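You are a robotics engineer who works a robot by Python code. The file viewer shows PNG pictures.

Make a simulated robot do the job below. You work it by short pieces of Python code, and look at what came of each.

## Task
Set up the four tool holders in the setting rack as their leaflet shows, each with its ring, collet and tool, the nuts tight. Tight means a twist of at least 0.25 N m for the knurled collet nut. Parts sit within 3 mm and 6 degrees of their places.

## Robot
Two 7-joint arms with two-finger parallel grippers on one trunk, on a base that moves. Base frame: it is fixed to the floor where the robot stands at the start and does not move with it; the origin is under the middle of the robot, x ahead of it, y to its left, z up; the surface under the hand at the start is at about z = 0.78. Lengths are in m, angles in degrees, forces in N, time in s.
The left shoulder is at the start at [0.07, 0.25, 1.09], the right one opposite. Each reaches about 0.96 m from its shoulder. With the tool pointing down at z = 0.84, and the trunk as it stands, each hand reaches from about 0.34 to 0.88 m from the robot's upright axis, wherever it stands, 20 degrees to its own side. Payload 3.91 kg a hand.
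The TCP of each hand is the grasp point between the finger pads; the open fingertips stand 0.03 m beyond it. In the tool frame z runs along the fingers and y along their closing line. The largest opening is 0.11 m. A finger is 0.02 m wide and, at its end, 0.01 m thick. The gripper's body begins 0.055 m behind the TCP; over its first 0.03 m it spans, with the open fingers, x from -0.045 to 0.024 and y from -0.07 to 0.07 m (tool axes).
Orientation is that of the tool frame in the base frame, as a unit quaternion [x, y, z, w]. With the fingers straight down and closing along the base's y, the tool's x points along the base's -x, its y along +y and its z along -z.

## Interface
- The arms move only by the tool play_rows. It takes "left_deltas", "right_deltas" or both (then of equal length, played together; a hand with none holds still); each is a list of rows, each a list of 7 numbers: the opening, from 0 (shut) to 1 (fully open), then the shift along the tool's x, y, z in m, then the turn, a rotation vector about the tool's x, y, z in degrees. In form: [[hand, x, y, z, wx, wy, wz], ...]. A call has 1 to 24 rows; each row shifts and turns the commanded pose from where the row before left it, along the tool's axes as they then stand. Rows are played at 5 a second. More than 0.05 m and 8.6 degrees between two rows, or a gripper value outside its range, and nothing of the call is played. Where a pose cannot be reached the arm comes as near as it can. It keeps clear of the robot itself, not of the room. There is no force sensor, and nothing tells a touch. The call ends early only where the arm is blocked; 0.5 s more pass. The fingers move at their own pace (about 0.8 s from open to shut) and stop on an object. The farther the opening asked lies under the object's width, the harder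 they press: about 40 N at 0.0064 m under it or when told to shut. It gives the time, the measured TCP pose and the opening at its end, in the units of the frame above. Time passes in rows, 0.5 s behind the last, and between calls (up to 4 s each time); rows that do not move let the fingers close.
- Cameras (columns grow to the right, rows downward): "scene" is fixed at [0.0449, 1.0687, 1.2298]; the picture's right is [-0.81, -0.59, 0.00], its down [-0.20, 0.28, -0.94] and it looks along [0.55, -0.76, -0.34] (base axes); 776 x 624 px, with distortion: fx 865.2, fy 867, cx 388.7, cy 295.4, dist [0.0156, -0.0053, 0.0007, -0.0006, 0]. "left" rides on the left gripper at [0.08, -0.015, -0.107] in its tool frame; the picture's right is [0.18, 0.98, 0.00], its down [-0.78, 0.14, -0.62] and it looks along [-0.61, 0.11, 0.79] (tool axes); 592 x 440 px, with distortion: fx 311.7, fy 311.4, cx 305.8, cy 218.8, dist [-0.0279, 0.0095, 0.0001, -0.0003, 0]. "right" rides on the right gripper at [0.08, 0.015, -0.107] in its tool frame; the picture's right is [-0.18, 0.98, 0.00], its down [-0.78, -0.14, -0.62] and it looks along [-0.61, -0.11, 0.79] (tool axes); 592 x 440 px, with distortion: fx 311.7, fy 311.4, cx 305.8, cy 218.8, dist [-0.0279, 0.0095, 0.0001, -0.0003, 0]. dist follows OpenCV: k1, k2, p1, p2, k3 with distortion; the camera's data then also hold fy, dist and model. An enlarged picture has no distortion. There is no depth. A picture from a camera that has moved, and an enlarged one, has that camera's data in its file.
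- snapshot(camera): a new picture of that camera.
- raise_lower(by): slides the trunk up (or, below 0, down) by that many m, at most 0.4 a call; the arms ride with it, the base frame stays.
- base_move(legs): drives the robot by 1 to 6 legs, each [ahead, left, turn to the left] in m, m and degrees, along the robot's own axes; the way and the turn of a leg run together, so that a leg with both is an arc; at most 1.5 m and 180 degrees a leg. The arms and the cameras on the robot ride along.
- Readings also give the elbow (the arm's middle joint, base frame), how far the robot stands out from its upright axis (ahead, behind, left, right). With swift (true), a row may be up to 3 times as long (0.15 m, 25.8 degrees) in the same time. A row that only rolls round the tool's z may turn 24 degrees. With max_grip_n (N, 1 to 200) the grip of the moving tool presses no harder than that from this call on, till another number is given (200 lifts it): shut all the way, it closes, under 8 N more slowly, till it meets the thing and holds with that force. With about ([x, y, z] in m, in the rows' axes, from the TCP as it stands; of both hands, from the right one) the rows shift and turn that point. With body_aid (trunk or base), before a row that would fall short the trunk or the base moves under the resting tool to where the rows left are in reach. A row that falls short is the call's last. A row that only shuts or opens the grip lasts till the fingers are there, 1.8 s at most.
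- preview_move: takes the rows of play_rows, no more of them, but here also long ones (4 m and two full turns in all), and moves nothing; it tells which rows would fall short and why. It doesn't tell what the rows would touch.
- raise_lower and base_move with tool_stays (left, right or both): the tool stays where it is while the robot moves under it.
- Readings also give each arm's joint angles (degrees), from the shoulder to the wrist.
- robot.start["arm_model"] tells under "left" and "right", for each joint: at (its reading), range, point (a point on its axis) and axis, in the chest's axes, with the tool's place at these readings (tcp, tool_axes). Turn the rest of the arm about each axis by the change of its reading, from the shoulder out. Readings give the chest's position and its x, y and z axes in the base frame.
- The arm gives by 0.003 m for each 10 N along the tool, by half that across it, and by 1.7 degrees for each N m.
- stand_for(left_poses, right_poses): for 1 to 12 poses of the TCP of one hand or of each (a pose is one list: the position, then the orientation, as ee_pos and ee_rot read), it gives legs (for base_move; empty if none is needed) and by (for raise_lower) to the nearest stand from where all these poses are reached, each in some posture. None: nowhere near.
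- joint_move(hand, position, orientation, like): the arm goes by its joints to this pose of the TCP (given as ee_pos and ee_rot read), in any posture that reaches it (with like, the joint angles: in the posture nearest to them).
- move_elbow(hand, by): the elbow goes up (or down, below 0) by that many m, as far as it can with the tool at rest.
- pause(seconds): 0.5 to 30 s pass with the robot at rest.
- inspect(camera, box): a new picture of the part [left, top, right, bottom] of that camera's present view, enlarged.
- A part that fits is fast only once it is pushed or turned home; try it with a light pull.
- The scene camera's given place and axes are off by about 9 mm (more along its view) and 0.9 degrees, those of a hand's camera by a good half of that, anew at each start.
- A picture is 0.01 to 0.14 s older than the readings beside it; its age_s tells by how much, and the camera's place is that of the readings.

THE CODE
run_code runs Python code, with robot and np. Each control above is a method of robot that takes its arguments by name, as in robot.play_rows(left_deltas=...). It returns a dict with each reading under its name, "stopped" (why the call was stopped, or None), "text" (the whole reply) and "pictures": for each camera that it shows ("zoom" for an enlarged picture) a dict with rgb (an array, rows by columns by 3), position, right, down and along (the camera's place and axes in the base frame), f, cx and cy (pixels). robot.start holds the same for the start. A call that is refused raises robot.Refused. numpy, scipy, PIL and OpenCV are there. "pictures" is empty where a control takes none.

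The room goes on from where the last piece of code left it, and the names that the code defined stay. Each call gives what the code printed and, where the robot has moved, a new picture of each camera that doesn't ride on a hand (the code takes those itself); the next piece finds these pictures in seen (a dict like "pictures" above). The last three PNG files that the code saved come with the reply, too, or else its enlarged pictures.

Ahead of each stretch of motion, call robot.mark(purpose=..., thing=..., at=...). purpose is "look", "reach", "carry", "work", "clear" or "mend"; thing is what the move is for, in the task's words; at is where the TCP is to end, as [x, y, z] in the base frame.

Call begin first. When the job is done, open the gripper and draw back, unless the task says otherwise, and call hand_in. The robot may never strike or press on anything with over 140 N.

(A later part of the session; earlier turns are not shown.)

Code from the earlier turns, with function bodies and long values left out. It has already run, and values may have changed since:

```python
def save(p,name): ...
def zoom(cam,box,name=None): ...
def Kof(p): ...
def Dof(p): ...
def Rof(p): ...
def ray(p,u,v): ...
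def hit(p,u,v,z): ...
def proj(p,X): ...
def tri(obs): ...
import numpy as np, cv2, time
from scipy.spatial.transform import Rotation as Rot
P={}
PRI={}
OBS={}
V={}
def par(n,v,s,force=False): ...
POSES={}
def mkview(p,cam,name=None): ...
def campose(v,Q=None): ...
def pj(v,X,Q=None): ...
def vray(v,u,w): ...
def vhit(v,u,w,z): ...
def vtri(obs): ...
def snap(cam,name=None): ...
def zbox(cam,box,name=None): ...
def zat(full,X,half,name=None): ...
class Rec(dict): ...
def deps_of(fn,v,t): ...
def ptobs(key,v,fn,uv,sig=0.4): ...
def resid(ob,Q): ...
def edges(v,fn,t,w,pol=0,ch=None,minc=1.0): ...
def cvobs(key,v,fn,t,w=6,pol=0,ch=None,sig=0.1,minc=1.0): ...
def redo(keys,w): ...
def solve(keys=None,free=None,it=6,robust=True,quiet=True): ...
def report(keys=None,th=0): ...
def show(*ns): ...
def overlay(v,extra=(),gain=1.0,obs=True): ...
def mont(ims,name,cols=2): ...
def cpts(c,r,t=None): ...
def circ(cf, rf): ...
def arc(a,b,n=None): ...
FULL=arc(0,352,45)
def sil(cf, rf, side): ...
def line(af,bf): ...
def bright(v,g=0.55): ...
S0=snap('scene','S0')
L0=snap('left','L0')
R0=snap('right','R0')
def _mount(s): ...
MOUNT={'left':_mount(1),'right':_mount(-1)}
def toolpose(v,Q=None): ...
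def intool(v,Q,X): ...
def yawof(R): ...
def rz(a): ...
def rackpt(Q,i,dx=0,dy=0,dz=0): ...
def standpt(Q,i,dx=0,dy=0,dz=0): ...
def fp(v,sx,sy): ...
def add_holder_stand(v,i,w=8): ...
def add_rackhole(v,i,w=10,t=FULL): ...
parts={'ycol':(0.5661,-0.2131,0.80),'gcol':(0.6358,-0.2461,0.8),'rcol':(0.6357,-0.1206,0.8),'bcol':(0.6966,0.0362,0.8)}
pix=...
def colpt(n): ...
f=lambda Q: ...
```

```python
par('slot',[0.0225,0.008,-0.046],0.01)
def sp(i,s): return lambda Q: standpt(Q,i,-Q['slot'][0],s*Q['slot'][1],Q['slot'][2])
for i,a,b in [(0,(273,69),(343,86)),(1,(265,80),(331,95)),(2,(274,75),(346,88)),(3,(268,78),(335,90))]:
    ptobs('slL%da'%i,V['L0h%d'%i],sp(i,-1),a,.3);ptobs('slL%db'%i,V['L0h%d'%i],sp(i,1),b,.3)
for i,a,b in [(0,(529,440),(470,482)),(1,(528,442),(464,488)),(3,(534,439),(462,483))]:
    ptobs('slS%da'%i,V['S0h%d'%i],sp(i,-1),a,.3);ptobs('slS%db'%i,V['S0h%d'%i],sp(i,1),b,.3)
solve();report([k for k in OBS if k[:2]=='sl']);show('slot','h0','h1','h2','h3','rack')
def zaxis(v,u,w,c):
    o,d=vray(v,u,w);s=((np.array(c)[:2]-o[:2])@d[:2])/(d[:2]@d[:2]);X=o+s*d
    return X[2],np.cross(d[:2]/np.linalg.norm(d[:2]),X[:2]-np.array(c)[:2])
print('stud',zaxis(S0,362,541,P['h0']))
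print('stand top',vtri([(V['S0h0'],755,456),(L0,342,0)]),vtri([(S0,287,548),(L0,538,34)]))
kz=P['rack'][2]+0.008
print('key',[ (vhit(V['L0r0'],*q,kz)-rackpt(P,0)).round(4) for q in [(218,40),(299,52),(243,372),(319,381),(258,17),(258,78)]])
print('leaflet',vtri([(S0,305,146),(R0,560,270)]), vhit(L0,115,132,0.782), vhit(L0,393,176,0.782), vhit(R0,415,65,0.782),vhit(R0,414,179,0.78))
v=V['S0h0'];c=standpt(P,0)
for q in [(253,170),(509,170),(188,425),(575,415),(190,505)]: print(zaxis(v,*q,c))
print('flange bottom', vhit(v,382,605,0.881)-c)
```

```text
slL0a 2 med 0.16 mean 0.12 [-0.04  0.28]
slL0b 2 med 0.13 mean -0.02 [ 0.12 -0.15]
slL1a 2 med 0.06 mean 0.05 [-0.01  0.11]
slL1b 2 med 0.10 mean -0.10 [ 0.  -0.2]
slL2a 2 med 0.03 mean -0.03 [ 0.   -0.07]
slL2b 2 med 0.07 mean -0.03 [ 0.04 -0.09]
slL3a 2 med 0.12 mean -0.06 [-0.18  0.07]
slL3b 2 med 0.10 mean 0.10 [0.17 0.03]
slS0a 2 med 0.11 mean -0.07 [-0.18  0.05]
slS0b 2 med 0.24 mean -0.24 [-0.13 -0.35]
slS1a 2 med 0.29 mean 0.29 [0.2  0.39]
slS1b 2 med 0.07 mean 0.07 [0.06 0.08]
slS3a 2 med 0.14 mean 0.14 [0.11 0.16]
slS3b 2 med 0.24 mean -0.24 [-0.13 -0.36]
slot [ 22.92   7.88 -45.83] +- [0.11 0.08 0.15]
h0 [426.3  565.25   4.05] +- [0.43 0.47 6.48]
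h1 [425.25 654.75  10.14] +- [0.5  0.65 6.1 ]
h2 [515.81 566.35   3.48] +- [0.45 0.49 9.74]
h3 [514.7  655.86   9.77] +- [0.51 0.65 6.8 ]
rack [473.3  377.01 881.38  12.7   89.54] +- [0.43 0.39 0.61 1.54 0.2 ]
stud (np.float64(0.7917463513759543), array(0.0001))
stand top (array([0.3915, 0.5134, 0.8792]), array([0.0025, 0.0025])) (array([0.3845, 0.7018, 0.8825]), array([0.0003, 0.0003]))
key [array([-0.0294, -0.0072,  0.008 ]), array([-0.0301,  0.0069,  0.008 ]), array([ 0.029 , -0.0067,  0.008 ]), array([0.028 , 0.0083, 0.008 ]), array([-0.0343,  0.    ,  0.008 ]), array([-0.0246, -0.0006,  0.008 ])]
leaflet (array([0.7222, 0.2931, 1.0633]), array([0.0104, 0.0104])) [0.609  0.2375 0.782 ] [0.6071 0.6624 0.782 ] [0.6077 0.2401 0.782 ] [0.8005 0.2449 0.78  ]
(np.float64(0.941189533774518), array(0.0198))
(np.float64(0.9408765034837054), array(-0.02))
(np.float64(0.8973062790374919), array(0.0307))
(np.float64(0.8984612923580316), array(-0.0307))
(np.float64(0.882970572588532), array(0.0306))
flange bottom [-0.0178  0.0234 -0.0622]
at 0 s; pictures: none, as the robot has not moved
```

```python
lib3=r'''
from scipy.spatial.transform import Slerp
def Rdown(yaw,tilt=0): return rz(np.radians(yaw))@np.diag([-1.,1,-1])@Rot.from_rotvec([0,np.radians(tilt),0]).as_matrix()
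def plan(hand,wps,v=0.04,acc=0.014,rad=0.04,n=None,vend=None,wmax=8.0):
    """wps: list of (pos,R or None,opening in m or None); returns list of (pos,R,opening)"""
    p,R,g=CMD[hand];K=[(p,R,g)]
    for w in wps:
        w=list(w)+[None]*3
        K.append((np.array(w[0],float),K[-1][1] if w[1] is None else w[1],K[-1][2] if w[2] is None else w[2]))
    ps=np.array([k[0] for k in K]);L=np.linalg.norm(np.diff(ps,axis=0),axis=1)
    sl=Slerp(np.arange(len(K)),Rot.from_matrix([k[1] for k in K]))
    u=np.linspace(0,len(K)-1,400*(len(K)-1)+1)
    X=np.array([np.interp(u,np.arange(len(K)),ps[:,j]) for j in range(3)]).T
    for i in range(1,len(K)-1):
        r=rad[i-1] if np.ndim(rad) else rad
        a=min(r/max(L[i-1],1e-6),0.5);b=min(r/max(L[i],1e-6),0.5)
        if r<=0: continue
        m=(u>i-a)&(u<i+b);s=np.where(u[m]<i,0.5*(u[m]-i+a)/a,0.5+0.5*(u[m]-i)/b)[:,None]
        A=ps[i]+(ps[i-1]-ps[i])*a;B=ps[i]+(ps[i+1]-ps[i])*b
        X[m]=(1-s)**2*A+2*s*(1-s)*ps[i]+s*s*B
    Rs=sl(u);da=np.degrees((Rs[:-1].inv()*Rs[1:]).magnitude())
    ds=np.maximum(np.linalg.norm(np.diff(X,axis=0),axis=1),da*v/wmax)+1e-9
    s=np.r_[0,np.cumsum(ds)]
    vv=np.minimum(v,np.sqrt(2*acc*np.minimum(s,s[-1]-s))+acc*0.15)
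    if vend: vv=np.minimum(vv,np.sqrt(vend[1]**2+2*acc*np.maximum(0,s[-1]-s-vend[0])))
    T=np.r_[0,np.cumsum(ds/(0.5*(vv[1:]+vv[:-1])))]
    N=n or max(1,int(np.ceil(T[-1])))
    uu=np.clip(np.interp(np.arange(1,N+1)/N*T[-1],T,u),0,len(K)-1)
    return [(np.array([np.interp(x,u,X[:,j]) for j in range(3)]),sl(x).as_matrix(),float(np.interp(x,np.arange(len(K)),[k[2] for k in K]))) for x in uu]
def torows(hand,poses):
    p,R,g=CMD[hand];rows=[]
    for q,S,g in poses:
        rows.append([float(np.clip(g/0.11,0,1))]+[float(x) for x in R.T@(q-p)]+[float(x) for x in np.degrees(Rot.from_matrix(R.T@S).as_rotvec())]);p,R=q,S
    return rows
LAST={};LOG=[]
def play(left=None,right=None,prev=False,verbose=True,**kw):
    pl={h:list(x) for h,x in (('left',left),('right',right)) if x}
    N=max(len(x) for x in pl.values())
    for h in pl: pl[h]+= [pl[h][-1]]*(N-len(pl[h]))
    if prev:
        st=max(1,-(-N//24));a={h+'_deltas':torows(h,pl[h][::-1][::st][::-1]) for h in pl}
        t=robot.preview_move(**a)['text'];print('preview',N,'rows:',t);return t
    nc=-(-N//24);cuts=[0]+[min(N,24*(k+1)) for k in range(nc)]
    for a0,a1 in zip(cuts[:-1],cuts[1:]):
        a={h+'_deltas':torows(h,pl[h][a0:a1]) for h in pl}
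        r=robot.play_rows(**a,**kw);LAST.clear();LAST.update(r)
        for h in pl: CMD[h]=pl[h][a1-1]
        if r['stopped']:
            print('STOPPED',r['text']);raise RuntimeError('stopped')
    for h in pl:
        LOG.append((h,r['time'],CMD[h],r[h+'_ee_pos'],r[h+'_ee_rot']))
        if verbose: state(h)
    return r
def state(h):
    r=LAST;p,R,g=CMD[h];Rm=Rot.from_quat(r[h+'_ee_rot']).as_matrix()
    print(h,'t',r['time'],'cmd',p.round(4),'err mm',((r[h+'_ee_pos']-p)*1000).round(1),'deg',np.degrees(Rot.from_matrix(Rm@R.T).as_rotvec()).round(2),'w',r[h+'_gripper_width'],'q',r[h+'_joint angles'])
def camerr(v):
    p,R=toolpose(v);q,S,g=CMD[v['cam']]
    e=p-q;w=np.degrees(Rot.from_matrix(R@S.T).as_rotvec())
    print('cam-pose',p.round(4),'err mm',(e*1000).round(2),'deg',w.round(2));return e,w
def grip(hand,g,n=1,**kw):
    p,R,_=CMD[hand];return play(**{hand:[(p,R,g)]*n},**kw)
def mark(purpose,thing,at): robot.mark(purpose=purpose,thing=thing,at=[round(float(x),4) for x in at])
'''
exec(lib3);open('lib3.py','w').write(lib3)
CMD={'left':(*toolpose(L0),0.11),'right':(*toolpose(R0),0.11)}
print(CMD)
h=standpt(P,0)
pl=plan('left',[(h+[0,0,0.10],Rdown(0.7),0.075),(h+[0,0,0.05],None,0.07)])
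pr=plan('right',[([0.53,-0.13,1.06],Rdown(0),0.08)])
play(pl,pr,prev=True)
mark('reach','tool holder',h+[0,0,0.05])
play(pl,pr)
print(LAST['text'])
L1=snap('left','L1');R1=snap('right','R1');camerr(L1);camerr(R1)
mont([L1,R1],'a.png')
```

```text
{'left': (array([0.4644, 0.4991, 1.1133]), array([[-1.    ,  0.0014, -0.0019],
       [ 0.0014,  1.    , -0.0013],
       [ 0.0019, -0.0013, -1.    ]]), 0.11), 'right': (array([0.57  , 0.0951, 1.1508]), array([[-1.    ,  0.0007, -0.0015],
       [ 0.0007,  1.    , -0.0002],
       [ 0.0015, -0.0002, -1.    ]]), 0.11)}
preview 9 rows: every row is in reach
left t 3.2 cmd [0.4263 0.5652 0.9932] err mm [-3.5 -2.   2.6] deg [0.11 0.   0.33] w 0.0709 q [114.0, 92.5, -98.1, 109.3, 94.3, -105.1, 18.4]
right t 3.2 cmd [ 0.53 -0.13  1.06] err mm [ 0.1 -1.2  1.2] deg [-0.11  0.23  0.11] w 0.0802 q [106.0, 36.2, -85.4, 105.4, -73.6, 99.9, -108.9]
time: 3.2
left_ee_pos: [0.4228, 0.5632, 0.9958]
left_ee_rot: [-0.009, 1.0, 0.001, 0.0]
left_gripper_width: 0.0709
left_joint angles: [114.0, 92.5, -98.1, 109.3, 94.3, -105.1, 18.4]
left_elbow: [0.0729, 0.6503, 1.0885]
right_ee_pos: [0.5301, -0.1312, 1.0612]
right_ee_rot: [-0.001, 1.0, -0.001, -0.002]
right_gripper_width: 0.0802
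right_joint angles: [106.0, 36.2, -85.4, 105.4, -73.6, 99.9, -108.9]
right_elbow: [0.3926, -0.4707, 1.1831]
left joints allow a turn about the tool's z of: [190.0, -150.0]
right joints allow a turn about the tool's z of: [310.0, -60.0]
trunk travel left (down, up): [-0.525, 0.415]
robot x, y, heading: [-0.0026, -0.0015, 0.1]
stands out: [0.58, 0.29, 0.717, 0.538]
chest position: [0.0027, 0.002, 1.0889]
chest axes: [[1.0, 0.0, -0.0029], [0.0, 1.0, -0.0012], [0.0029, 0.0012, 1.0]]
cam-pose [0.4225 0.5639 0.9958] err mm [-3.78 -1.39  2.68] deg [-0.03 -0.1   0.31]
cam-pose [ 0.5295 -0.1297  1.0623] err mm [-0.46  0.25  2.3 ] deg [-0.09  0.09  0.02]
at 3 s; pictures: scene, a.png
```

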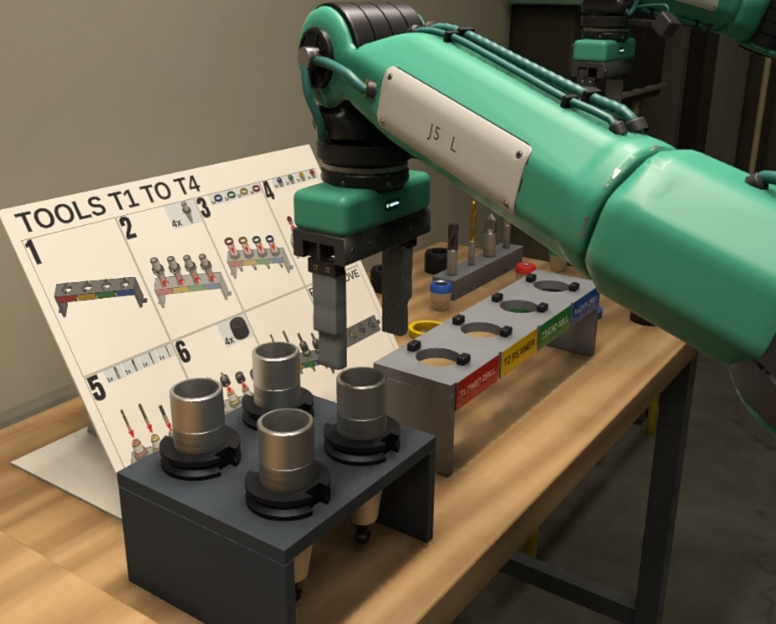

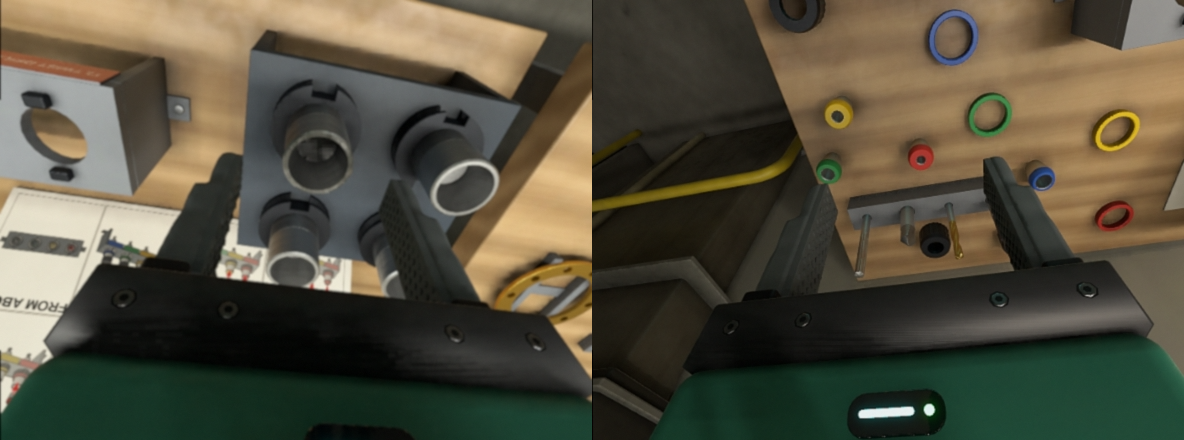

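```python
for i in range(3): zat(L1,standpt(P,i,dz=-0.015),0.04,'L1h%d'%i)
zat(L1,rackpt(P,0),0.04,'L1r0')
zat(S0,intool(L1,P,[0,0,0.015]),0.04,'S1f')
for n in ('ycol','gcol','rcol','bcol'): zat(R1,colpt(n)(P),0.03,'R1'+n)
mont([overlay(V['L1h%d'%i],[cpts(standpt(P,i),P['hri'][0])]) for i in range(3)]+[overlay(V['L1r0'],[cpts(rackpt(P,0),P['rhole'][0])])],'a.png')
mont([overlay(V['R1'+n],[cpts(colpt(n)(P),0.006)]) for n in ('ycol','gcol','rcol','bcol')],'b.png')
w=0.0709/2+0.0005
mont([overlay(V['S1f'],[intool(L1,P,[[sx*0.0095,sy*w,0.0297] for sx in (1,-1) for sy in (1,-1)])],1.5)],'c.png')
```

```text
at 3 s; pictures: a.png, b.png, c.png
```

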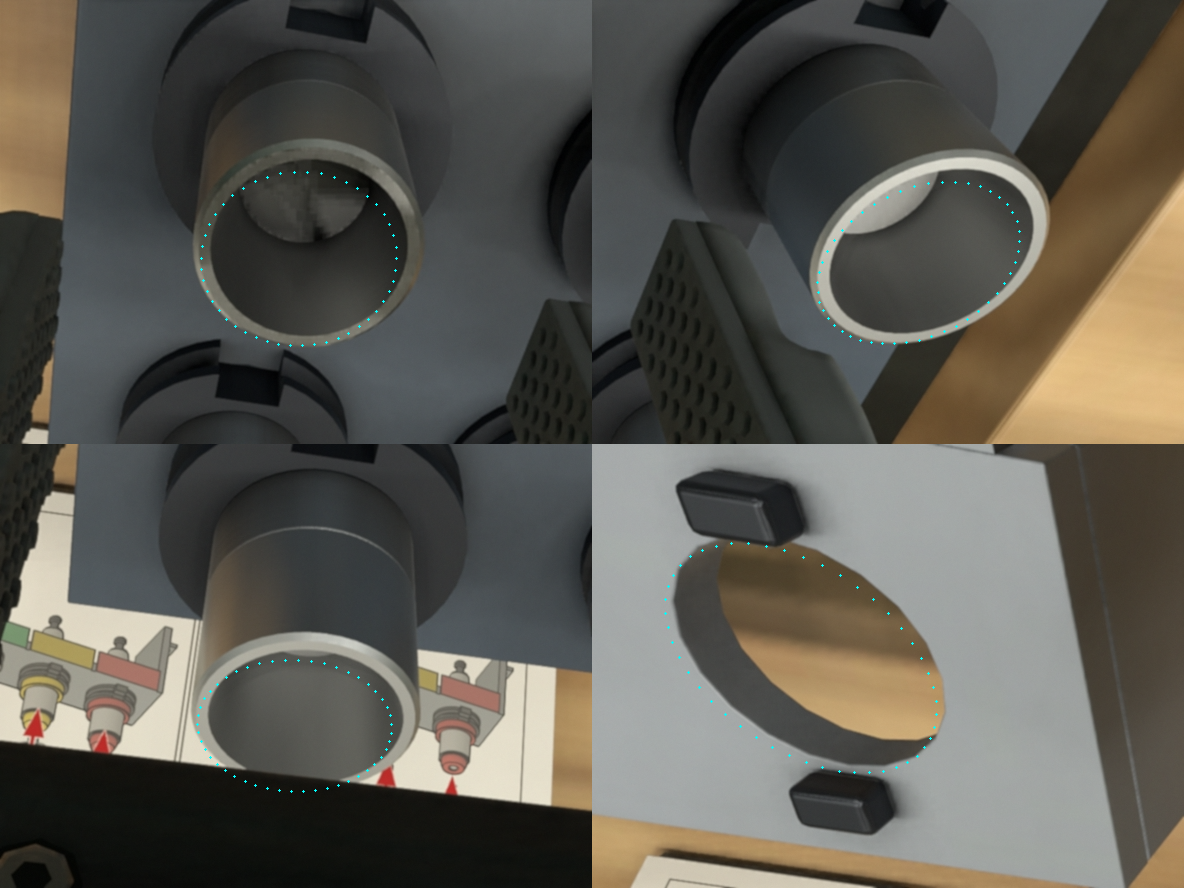

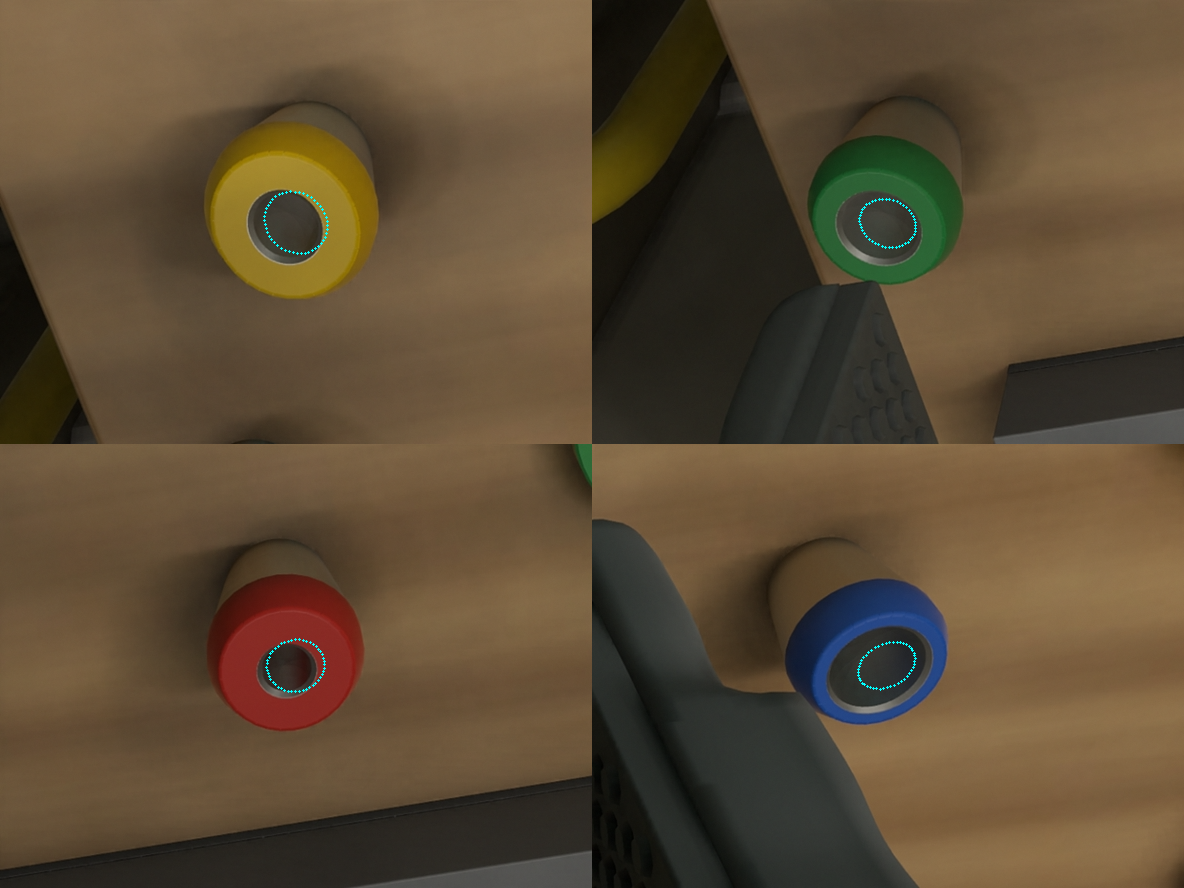

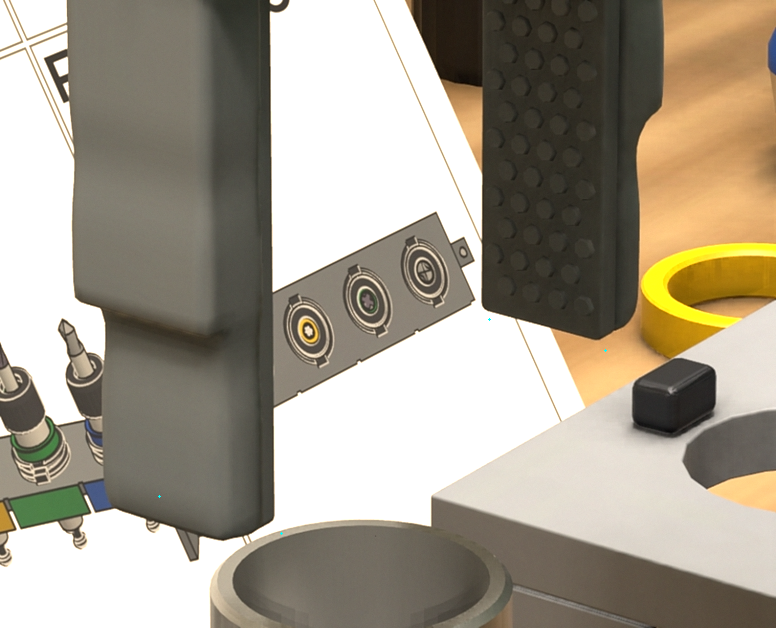

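```python
for k in POSES.values(): PRI[k][1][:]=[.0007]*3+[.002]*3
for i,a in enumerate([(308,245),(931-592,250),(305,715-444)]): ptobs('tL1%d'%i,V['L1h%d'%i],lambda Q,i=i:standpt(Q,i),a,1.5)
for n,a in [('ycol',(285,227)),('gcol',(878-592,228)),('rcol',(287,670-444)),('bcol',(881-592,669-444))]: ptobs('pR1'+n,V['R1'+n],colpt(n),a,0.25)
def fpw(v,sx,sy,w): return lambda Q: intool(v,Q,(Q['fing']+[0,w/2-0.055,0])*[sx,sy,1])
for k,sx,sy,uv in [('a',-1,-1,(482,309)),('b',1,-1,(600,339)),('c',1,1,(273,521))]: ptobs('fS1'+k,V['S1f'],fpw(L1,sx,sy,0.0705),uv,0.4)
solve()
for i in range(2): add_holder_stand(V['L1h%d'%i],i,6)
cvobs('L1h2_hi2',V['L1h2'],circ(lambda Q:standpt(Q,2),lambda Q:Q['hri'][0]),arc(60,290),6,1)
add_rackhole(V['L1r0'],0,8,arc(-150,150))
solve();redo([k for k in OBS if k[:2]=='L1'],3);solve()
report([k for k in OBS if '1' in k[:3]]);show('c_scene','c_left','c_right','hz','h0','h1','h2','h3','rack','fing','hri','rhole','colz',*POSES.values())
for v,rd in [(L0,robot.start),(R0,robot.start),(L1,LAST),(R1,LAST)]:
    p,R=toolpose(v);Q=dict(P);Q[v['deps'][1]]=np.zeros(6);p0,R0_=toolpose(v,Q);c=v['cam']
    print(c,'fit',p,'camnom-fit',(p0-p)*1000,'read-fit',(rd[c+'_ee_pos']-p)*1000)
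camerr(L1);camerr(R1)
```

```text
tS1 2 med 0.64 mean -0.53 [ 0.11 -1.17]
tL1 2 med 0.53 mean 0.50 [-0.02  1.03]
tL10 2 med 1.21 mean 1.21 [0.13 2.28]
tL11 2 med 1.02 mean 0.52 [-0.5   1.55]
tL12 2 med 0.51 mean 0.51 [0.07 0.96]
pR1ycol 2 med 0.04 mean 0.04 [0.04 0.03]
pR1gcol 2 med 0.03 mean 0.02 [ 0.05 -0.01]
pR1rcol 2 med 0.02 mean -0.02 [ 0.01 -0.04]
pR1bcol 2 med 0.04 mean -0.04 [-0.07 -0.01]
fS1a 2 med 0.04 mean 0.02 [ 0.06 -0.01]
fS1b 2 med 0.24 mean -0.06 [-0.31  0.18]
fS1c 2 med 0.13 mean -0.04 [ 0.09 -0.17]
L1h0_hi0 45 med 0.04 mean -0.03 
L1h1_hi1 45 med 0.01 mean -0.00 
L1h2_hi2 28 med 0.02 mean 0.00 
L1r0_r0 37 med 0.11 mean 0.04 
c_scene [ 3.24 -4.73 10.08  9.06  8.44 -4.13] +- [1.11 0.64 1.63 0.46 1.23 0.58]
c_left [-4.67 -2.77  3.31  1.11  3.25 -2.08] +- [0.29 0.31 0.36 1.66 1.58 1.18]
c_right [-4.01 -4.02 -7.95 -4.6  -3.47 -2.63] +- [0.5  0.59 0.5  3.41 2.66 1.51]
hz [942.52] +- [0.54]
h0 [424.98 566.     4.45] +- [0.53 0.56 6.42]
h1 [423.82 655.81   9.99] +- [0.59 0.67 6.04]
h2 [514.8  567.2    4.21] +- [0.55 0.57 9.64]
h3 [513.59 657.03   9.95] +- [0.6  0.68 6.76]
rack [472.26 377.23 880.59  13.8   89.82] +- [0.51 0.47 0.59 1.43 0.17]
fing [ 9.53 55.74 29.7 ] +- [0.08 0.13 0.2 ]
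hri [16.86] +- [0.03]
rhole [22.77] +- [0.05]
colz [821.34] +- [0.73]
pose0 [ 0.47 -1.04 -0.52  0.21  0.94  1.67] +- [0.48 0.49 0.46 1.48 1.31 1.16]
pose1 [ 0.16  0.5  -0.13 -1.5   0.24 -1.3 ] +- [0.59 0.62 0.57 1.64 1.62 1.41]
pose2 [-0.55  0.6   0.35  0.29 -1.27  1.78] +- [0.52 0.5  0.47 1.49 1.33 1.17]
pose3 [ 0.2  -0.15  0.33  0.35  0.39  0.01] +- [0.65 0.61 0.62 1.67 1.73 1.54]
left fit [0.4633 0.4995 1.1132] camnom-fit [ 1.2508 -0.3814  0.2454] read-fit [ 0.4957  0.0654 -0.6134]
right fit [0.5703 0.0951 1.1512] camnom-fit [-0.5046 -0.1013 -0.532 ] read-fit [ 0.5489 -0.2941 -1.0584]
left fit [0.4233 0.5633 0.9959] camnom-fit [-0.781   0.5726 -0.0692] read-fit [-0.5017 -0.0866 -0.1049]
right fit [ 0.5296 -0.1295  1.0619] camnom-fit [-0.0928 -0.2438  0.3767] read-fit [ 0.4633 -1.6953 -0.7276]
cam-pose [0.4233 0.5633 0.9959] err mm [-3.   -1.96  2.75] deg [-0.03 -0.09  0.19]
cam-pose [ 0.5296 -0.1295  1.0619] err mm [-0.36  0.5   1.93] deg [-0.07  0.1   0.03]
at 3 s; pictures: none, as the robot has not moved
```

```python
PRI['rack'][0][4]=0.09;PRI['rack'][1][4]=0.00003
def usereading(v,rd=None):
    rd=rd or LAST;c=v['cam'];t,M=MOUNT[c];Rt=Rot.from_quat(rd[c+'_ee_rot']).as_matrix()
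    o=np.array(rd[c+'_ee_pos'])+Rt@t;R=Rt@M
    d=np.r_[v['R0'].T@(o-v['p0']),Rot.from_matrix(v['R0'].T@R).as_rotvec()]
    k=v['deps'][1];PRI[k][0][:]=d/2;PRI[k][1][:]=[.0005]*3+[.0015]*3
    return d
for v,rd in [(L0,robot.start),(R0,robot.start),(L1,LAST),(R1,LAST)]: print(usereading(v,rd)*1000)
solve(it=4);show('hz','h0','h1','h2','h3','rack')
def look(cam,name):
    v=snap(cam,name);usereading(v);P[v['deps'][1]]=PRI[v['deps'][1]][0].copy();return v
def rebase(v,rot=True):
    p,R=toolpose(v);c=v['cam'];CMD[c]=(p,R if rot else CMD[c][1],CMD[c][2])
rebase(L1);rebase(R1)
h=standpt(P,0);g=h+[0,0,-0.005]
mark('reach','tool holder',g)
play(plan('left',[(h+[0,0,0.025],Rdown(0.7),0.06),(g,None,0.056)],v=0.02,acc=0.008))
L2=look('left','L2');camerr(L2)
zat(L2,standpt(P,0),0.035,'L2h0');zat(L2,standpt(P,1),0.035,'L2h1')
mont([overlay(V['L2h%d'%i],[cpts(standpt(P,i),P['hri'][0])]) for i in range(2)]+[L2],'a.png')
```

```text
[ 0.57   -1.2365  0.2662 -1.3794  0.0418 -0.0486]
[ 0.1365  0.7153  1.0765  1.4394 -0.9878 -2.1296]
[-1.0275  0.2659  0.122   1.2957  2.4011  1.4662]
[-1.3763  0.2763  1.3728  2.3943  0.3904 -1.8318]
hz [942.19] +- [0.43]
h0 [424.92 566.08   5.17] +- [0.4  0.38 6.39]
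h1 [423.71 656.01  11.11] +- [0.45 0.43 6.  ]
h2 [514.85 567.33   4.99] +- [0.42 0.38 9.62]
h3 [513.59 657.27  10.88] +- [0.47 0.43 6.73]
rack [472.37 377.08 880.16  14.42  90.  ] +- [0.41 0.37 0.46 1.28 0.03]
left t 4.7 cmd [0.4249 0.5661 0.9372] err mm [0.2 1.5 0.5] deg [ 0.    0.   -0.24] w 0.0558 q [108.3, 93.9, -101.3, 109.8, 91.2, -96.8, 16.6]
cam-pose [0.4258 0.5682 0.9371] err mm [ 0.86  2.15 -0.09] deg [-0.07  0.03 -0.22]
at 5 s; pictures: scene, a.png
```

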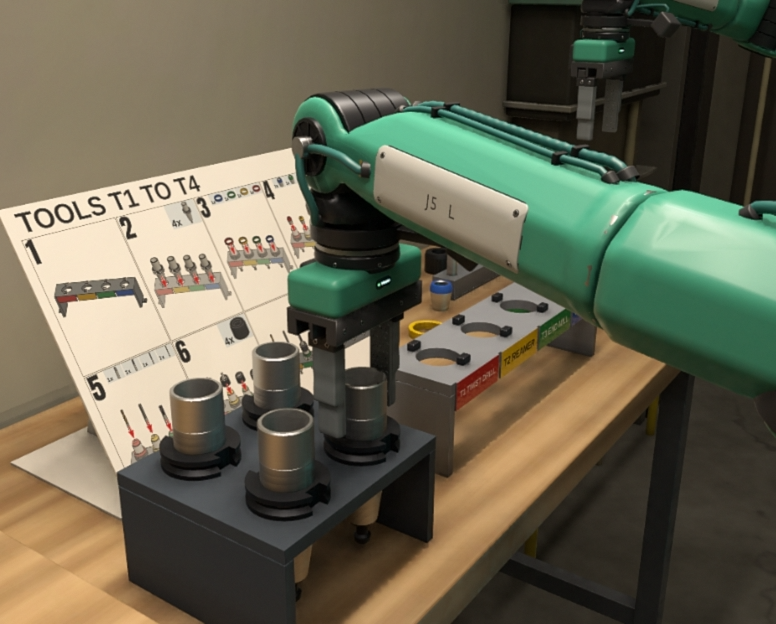

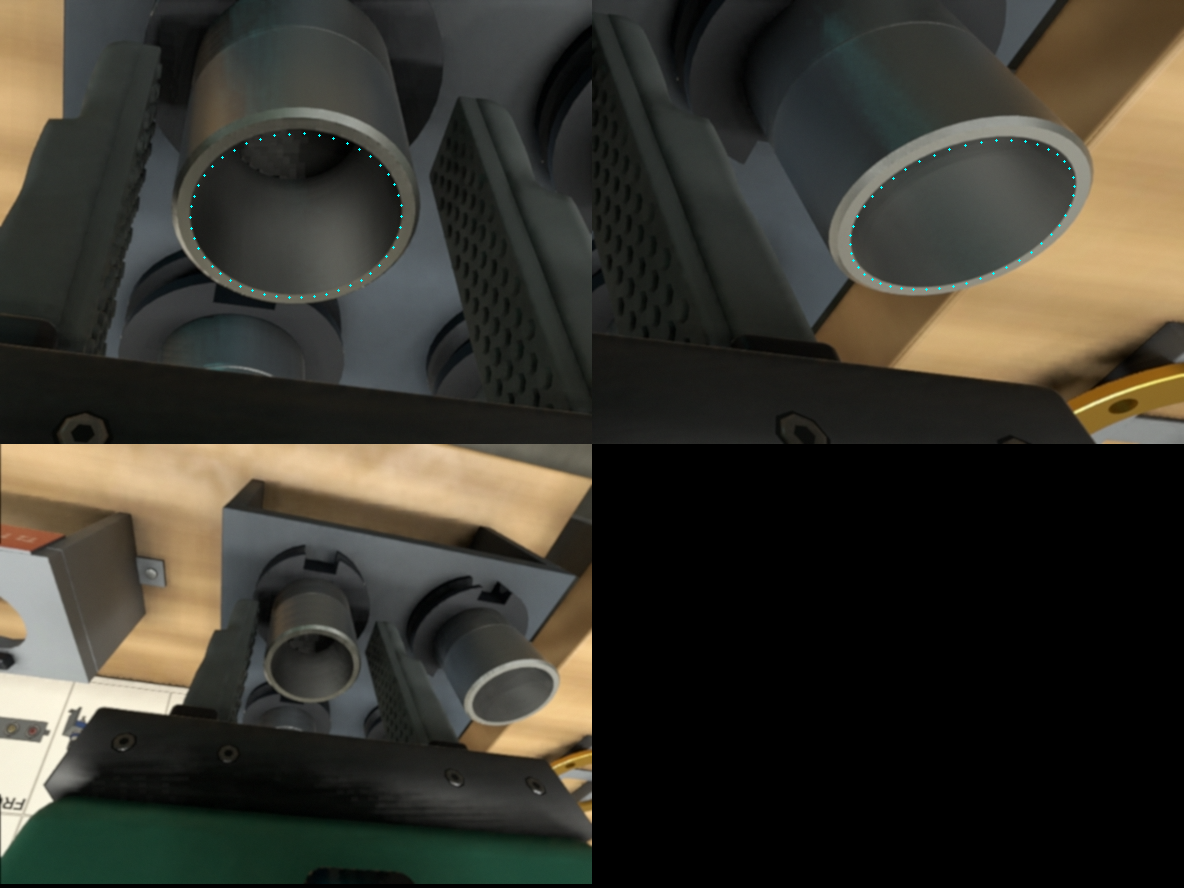

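```python
for i in range(2): add_holder_stand(V['L2h%d'%i],i,6)
ks=['L2h0_hi0','L2h1_hi1'];solve(ks,[L2['deps'][1]]);redo(ks,3);solve(it=3);report(ks)
camerr(L2);show('c_left','hz','h0','rack',*POSES.values())
p,R=toolpose(L2);print('holder top in tool',R.T@(standpt(P,0)-p)*1000, yawof(R))
L2b=snap('left');print(L2b['deps'],L2b['position'],L2['position'])
```

```text
L2h0_hi0 45 med 0.03 mean -0.02 
L2h1_hi1 45 med 0.02 mean -0.02 
cam-pose [0.4262 0.5684 0.9371] err mm [ 1.31  2.28 -0.05] deg [-0.08  0.03 -0.21]
c_left [-4.61 -2.64  3.13  1.73  2.91 -2.41] +- [0.23 0.26 0.28 1.24 1.21 1.  ]
hz [942.16] +- [0.38]
h0 [424.69 566.03   5.54] +- [0.33 0.32 6.37]
rack [472.17 377.03 880.15  14.72  90.  ] +- [0.36 0.33 0.41 1.24 0.03]
pose0 [ 0.44 -1.34 -0.5  -0.19  1.5   1.19] +- [0.31 0.33 0.3  1.09 0.94 0.84]
pose1 [ 0.04  0.64  0.46 -0.24 -0.48 -2.15] +- [0.42 0.45 0.43 1.25 1.24 1.14]
pose2 [-0.64  0.2   0.43  0.35 -0.27  1.4 ] +- [0.3  0.32 0.29 1.11 0.94 0.82]
pose3 [-0.6   0.09  0.82  1.31  0.37 -0.79] +- [0.45 0.45 0.46 1.26 1.24 1.23]
pose4 [-0.52  0.07 -0.71 -0.52  0.57  0.7 ] +- [0.3  0.32 0.3  1.24 1.11 0.87]
holder top in tool [ 1.5669 -2.3236 -5.0194] 0.48728351846146883
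['c_left', 'pose4'] [0.3467 0.5537 1.044 ] [0.3467 0.5537 1.044 ]
at 5 s; pictures: none, as the robot has not moved
```

```python
rebase(L2);g=standpt(P,0)+[0,0,-0.005]
mark('reach','tool holder',g)
play([(g,Rdown(0.7),0.05),(g,Rdown(0.7),0.046),(g,Rdown(0.7),0.0)])
L3=look('left','L3');camerr(L3);print(LAST['chest position'],LAST['chest axes'])
zat(L3,standpt(P,0),0.035,'L3h0');zat(L3,standpt(P,1),0.035,'L3h1')
add_holder_stand(V['L3h1'],1,8);k='L3h1_hi1';solve([k],[L3['deps'][1]]);redo([k],3);solve([k],[L3['deps'][1]]);camerr(L3)
mont([overlay(V['L3h%d'%i],[cpts(standpt(P,i),P['hri'][0])]) for i in range(2)],'a.png')
```

```text
left t 5.9 cmd [0.4247 0.566  0.9372] err mm [-2.4 -0.3 -1.5] deg [-0.11 -0.23  0.1 ] w 0.0397 q [108.1, 94.2, -101.1, 110.5, 91.1, -96.6, 17.3]
cam-pose [0.423  0.5654 0.9361] err mm [-1.72 -0.61 -1.06] deg [-0.09 -0.16  0.15]
[0.0026, 0.0019, 1.0889] [[1.0, 0.0, -0.0028], [0.0, 1.0, -0.0011], [0.0028, 0.0011, 1.0]]
cam-pose [0.4239 0.5657 0.9369] err mm [-0.77 -0.34 -0.23] deg [-0.04 -0.22  0.11]
at 6 s; pictures: scene, a.png
```

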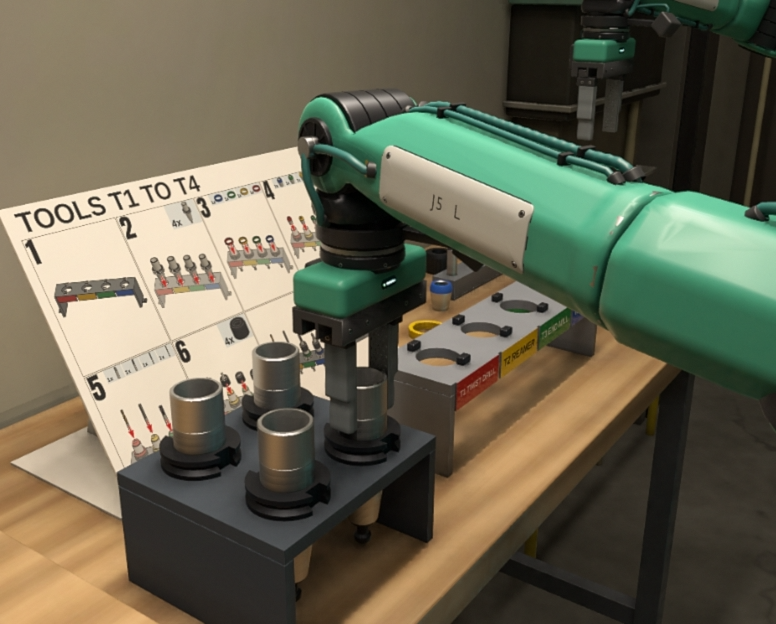

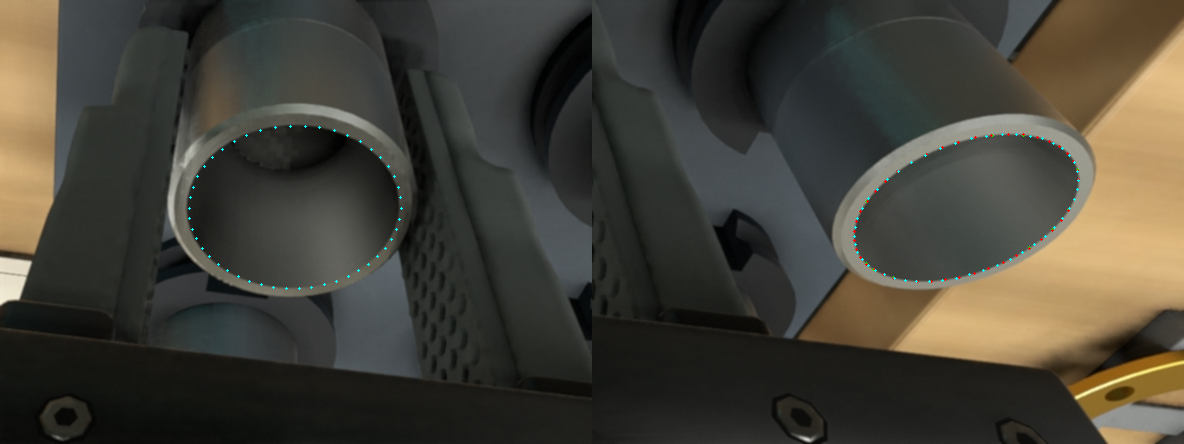

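```python
HH=P['hz'][0]-P['rack'][2]
def seat(i): return rackpt(P,i,dz=HH-0.005)
g=CMD['left'][0];s=seat(3)
pl=plan('left',[(g+[0,0,0.13],),(s+[0,0,0.13],Rdown(0.85)),(s+[0,0,0.095],)],v=0.04,acc=0.012,rad=0.03)
t=play(pl,prev=True)
if 'every row' in t:
    mark('carry','tool holder',s)
    play(pl)
    L4=look('left','L4');camerr(L4);print(LAST['chest position'],LAST['chest axes'])
    p,R=toolpose(L4)
    zat(L4,p+[0,0,-0.02],0.05,'L4h');zat(L4,rackpt(P,3),0.04,'L4r3');zat(L4,rackpt(P,2),0.04,'L4r2')
    mont([L4,V['L4h']]+[overlay(V['L4r%d'%i],[cpts(rackpt(P,i),P['rhole'][0])]) for i in (3,2)],'a.png')
```

```text
preview 18 rows: every row is in reach
left t 10.6 cmd [0.4761 0.1071 1.0322] err mm [ 0.2 -2.2 -2.6] deg [ 0.11  0.   -0.05] w 0.0397 q [112.9, 35.3, -95.2, 115.3, 110.0, -89.5, 79.9]
cam-pose [0.4768 0.1048 1.0297] err mm [ 0.67 -2.27 -2.47] deg [ 0.05  0.01 -0.01]
[0.0056, 0.001, 1.0872] [[1.0, 0.0, -0.0048], [0.0, 1.0, -0.0001], [0.0048, 0.0001, 1.0]]
at 11 s; pictures: scene, a.png
```

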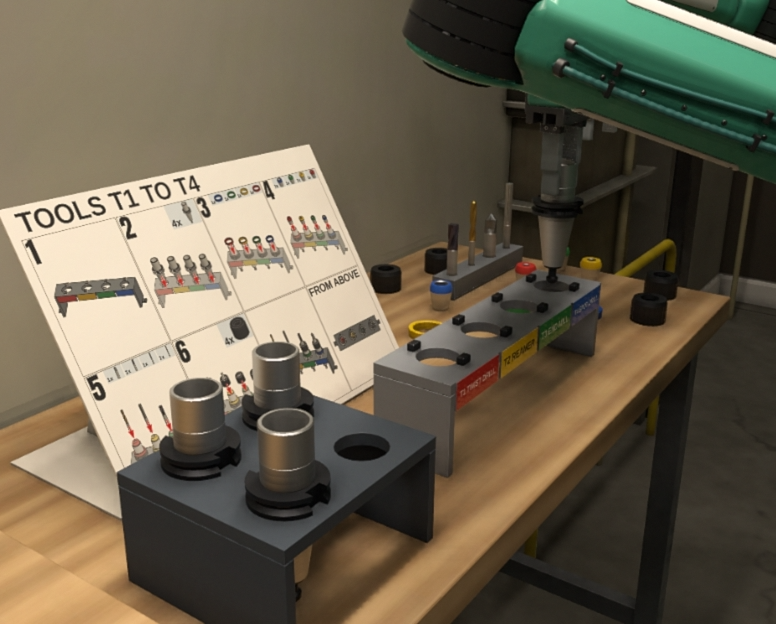

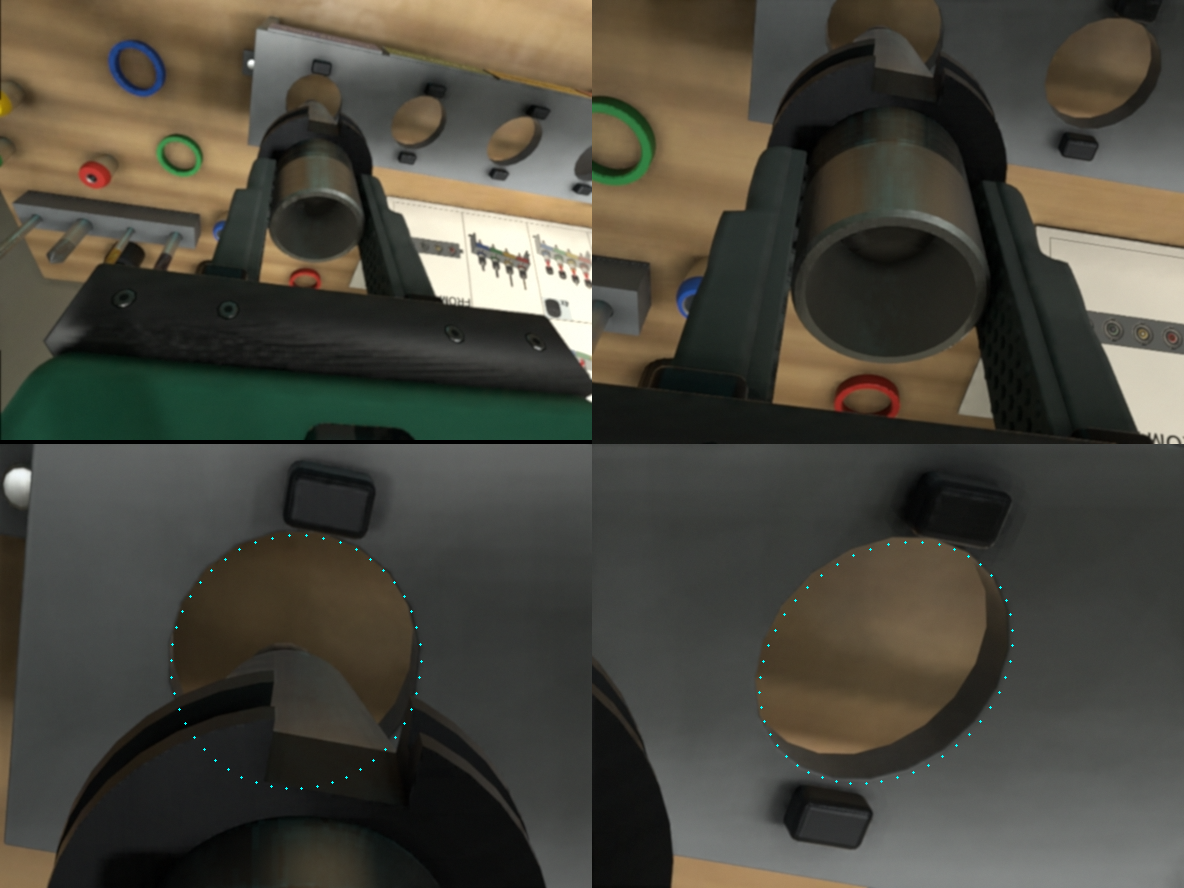

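```python
lib4=r'''
FLIP=np.diag([-1.,1,-1])
def heldframe(v,n):
    def f(Q):
        p,R=toolpose(v,Q);h=Q[n];return p+R@h[:3],R@cv2.Rodrigues(h[3:6].copy())[0]@FLIP
    return f
def fpt(F,X):
    def f(Q):
        p,R=F(Q);return p+R@np.array(X(Q) if callable(X) else X,float)
    return f
def val(x,Q): return x(Q) if callable(x) else (Q[x][0] if isinstance(x,str) else x)
def fcirc(F,r,dz=0):
    def f(Q,o,t):
        p,R=F(Q);return p+cpts([0,0,val(dz,Q)],val(r,Q),-t)@R.T
    return f
def fsil(F,r,side):
    def f(Q,o,t):
        p,R=F(Q);d=-(R.T@(o-p))[:2];L=np.linalg.norm(d);d=d/L;rr=val(r,Q);n=np.array([d[1],-d[0]])*side
        e=rr*(n*np.sqrt(max(1-(rr/L)**2,0))-d*rr/L)
        return p+np.c_[np.full(len(t),e[0]),np.full(len(t),e[1]),t]@R.T
    return f
def fdraw(F,prof):
    p,R=F(P);return [p+cpts([0,0,z],r)@R.T for r,z in prof]
def fit(ks,free,w=3,n=2):
    solve(ks,free)
    for i in range(n): redo(ks,w);solve(ks,free,it=4)
def tiltof(R): return np.degrees(R[:2,2]).round(2)
'''
exec(lib4);open('lib4.py','w').write(lib4)
add_rackhole(V['L4r2'],2,10);add_rackhole(V['L4r3'],3,10,arc(85,275))
zat(L4,rackpt(P,1),0.04,'L4r1');add_rackhole(V['L4r1'],1,10)
fit(['L4r2_r2','L4r3_r3','L4r1_r1'],[L4['deps'][1]]);report(['L4r2_r2','L4r3_r3','L4r1_r1']);camerr(L4)
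par('ih0',[0,0,-0.005,0,0,0],[.003,.003,.003,.02,.02,.02]);F=heldframe(L4,'ih0')
zat(L4,F(P)[0],0.028,'L4ht');zat(S0,F(P)[0]+[0,0,-0.1],0.07,'S4h')
cvobs('L4ht',V['L4ht'],fcirc(F,'hri'),FULL,8,1)
fit(['L4ht'],['ih0']);show('ih0')
prof=[(0.031,-0.046),(0.031,-0.062),(0.0222,-0.064),(0.0075,-0.145)]
for n in ('ycol','rcol'): zat(L4,colpt(n)(P),0.03,'L4'+n)
mont([overlay(V['L4ht']),overlay(V['S4h'],fdraw(F,prof),1.5),overlay(V['L4rcol'],[cpts(colpt('rcol')(P),0.006)]),overlay(V['L4r1'])],'a.png')
zbox('scene',[600,240,730,345],'S4nuts');save(V['S4nuts'],'b.png')
```

```text
L4r2_r2 45 med 0.14 mean -0.11 
L4r3_r3 21 med 0.22 mean -0.07 
L4r1_r1 45 med 0.11 mean -0.09 
cam-pose [0.4771 0.1051 1.0307] err mm [ 1.   -2.02 -1.45] deg [ 0.16 -0.04  0.02]
ih0 [-0.66 -0.06 -5.47  1.22  2.5  -0.  ] +- [ 0.15  0.04  0.19  3.74  3.89 20.  ]
at 11 s; pictures: a.png, b.png
```

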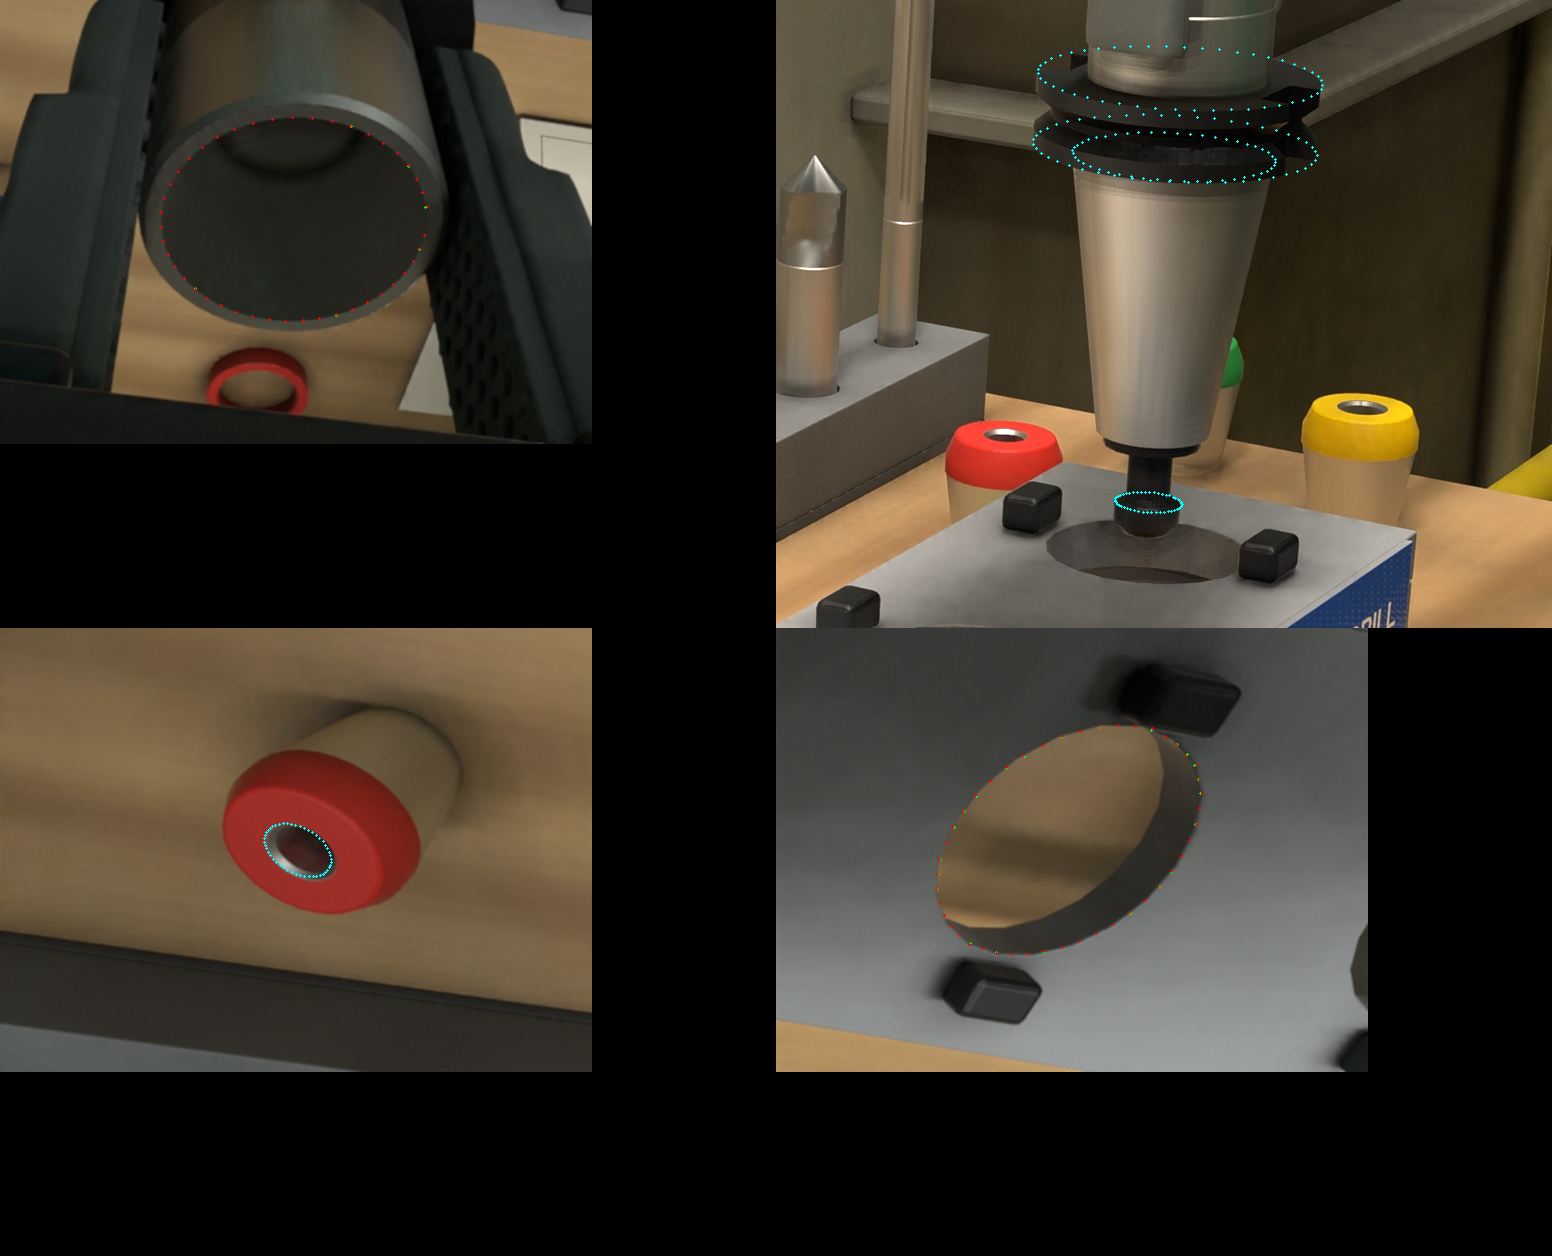

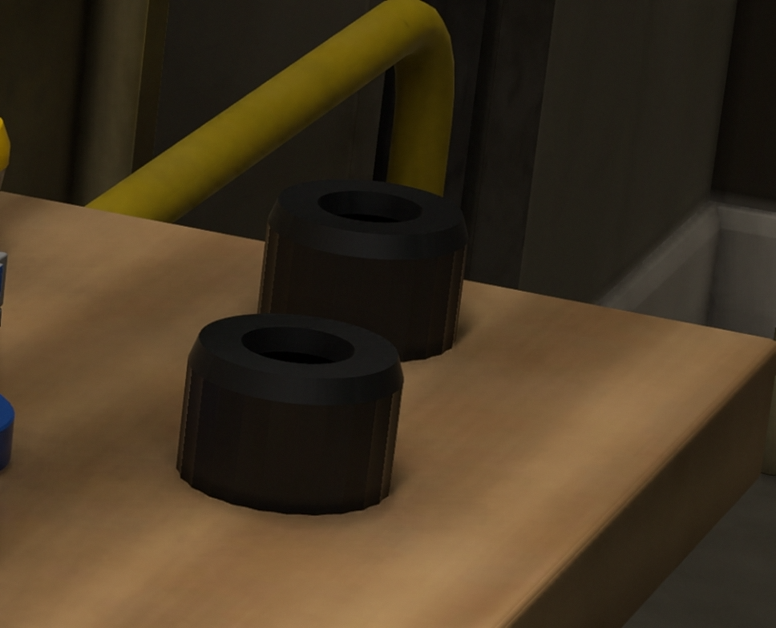

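```python
ptobs('pL4rcol',V['L4rcol'],colpt('rcol'),(299,852-628),0.25)
solve(it=3);show('c_left','c_scene','rack','ih0','hz');camerr(L4)
def aim(v,ih,target,R=None):
    R=CMD[v['cam']][1] if R is None else R
    return np.array(target)-R@P[ih][:3]
rebase(L4)
top=rackpt(P,3,dz=HH);Rg=Rdown(0.85);s=aim(L4,'ih0',top,Rg)
mark('carry','tool holder',s)
play(plan('left',[(s+[0,0,0.06],Rg),(s+[0,0,0.014],)],v=0.025,acc=0.008))
L5=look('left','L5');camerr(L5)
def locrack(v,idx,arcs={}):
    ks=[]
    for i in idx:
        z=zat(v,rackpt(P,i),0.04,v['name']+'r%d'%i);add_rackhole(z,i,12,arcs.get(i,FULL));ks.append(z['name']+'_r%d'%i)
    fit(ks,[v['deps'][1]]);report(ks);return ks
locrack(L5,[2,1]);camerr(L5)
F=heldframe(L5,'ih0');print('flange bottom - hole',(fpt(F,[0,0,-HH])(P)-rackpt(P,3))*1000)
zat(L5,rackpt(P,3,dx=-0.025,dz=0.015),0.025,'L5k');zat(S0,rackpt(P,3,dz=0.02),0.04,'S5k')
mont([bright(V['L5k']),overlay(V['S5k'],fdraw(F,prof[:2]),1.8),overlay(V['L5r2']),L5],'a.png')
```

```text
c_left [-4.71 -2.65  2.98  1.53  3.46 -2.16] +- [0.2  0.24 0.27 1.1  1.01 0.9 ]
c_scene [ 4.39 -4.2   8.38  8.88  7.44 -4.43] +- [0.76 0.46 0.88 0.43 0.91 0.49]
rack [472.   376.83 879.67  14.45  89.99] +- [0.3  0.27 0.36 0.98 0.03]
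ih0 [-0.69 -0.08 -5.49  0.63  2.41 -0.  ] +- [ 0.2   0.11  0.32  3.83  4.03 20.  ]
hz [941.81] +- [0.34]
cam-pose [0.477  0.1048 1.0302] err mm [ 0.83 -2.23 -1.92] deg [ 0.12 -0.01 -0.01]
left t 12.2 cmd [0.4752 0.107  0.9502] err mm [-0.8  1.3 -2.5] deg [ 0.11  0.   -0.05] w 0.0397 q [106.6, 35.8, -100.4, 118.9, 101.2, -83.2, 82.0]
cam-pose [0.4748 0.1079 0.9476] err mm [-0.38  0.92 -2.6 ] deg [ 0.09  0.01 -0.05]
L5r2_r2 42 med 0.14 mean -0.05 
L5r1_r1 29 med 0.05 mean -0.03 
cam-pose [0.4747 0.1078 0.9479] err mm [-0.48  0.83 -2.26] deg [ 0.14 -0.   -0.06]
flange bottom - hole [-0.6248  0.9239 11.7427]
at 12 s; pictures: scene, a.png
```

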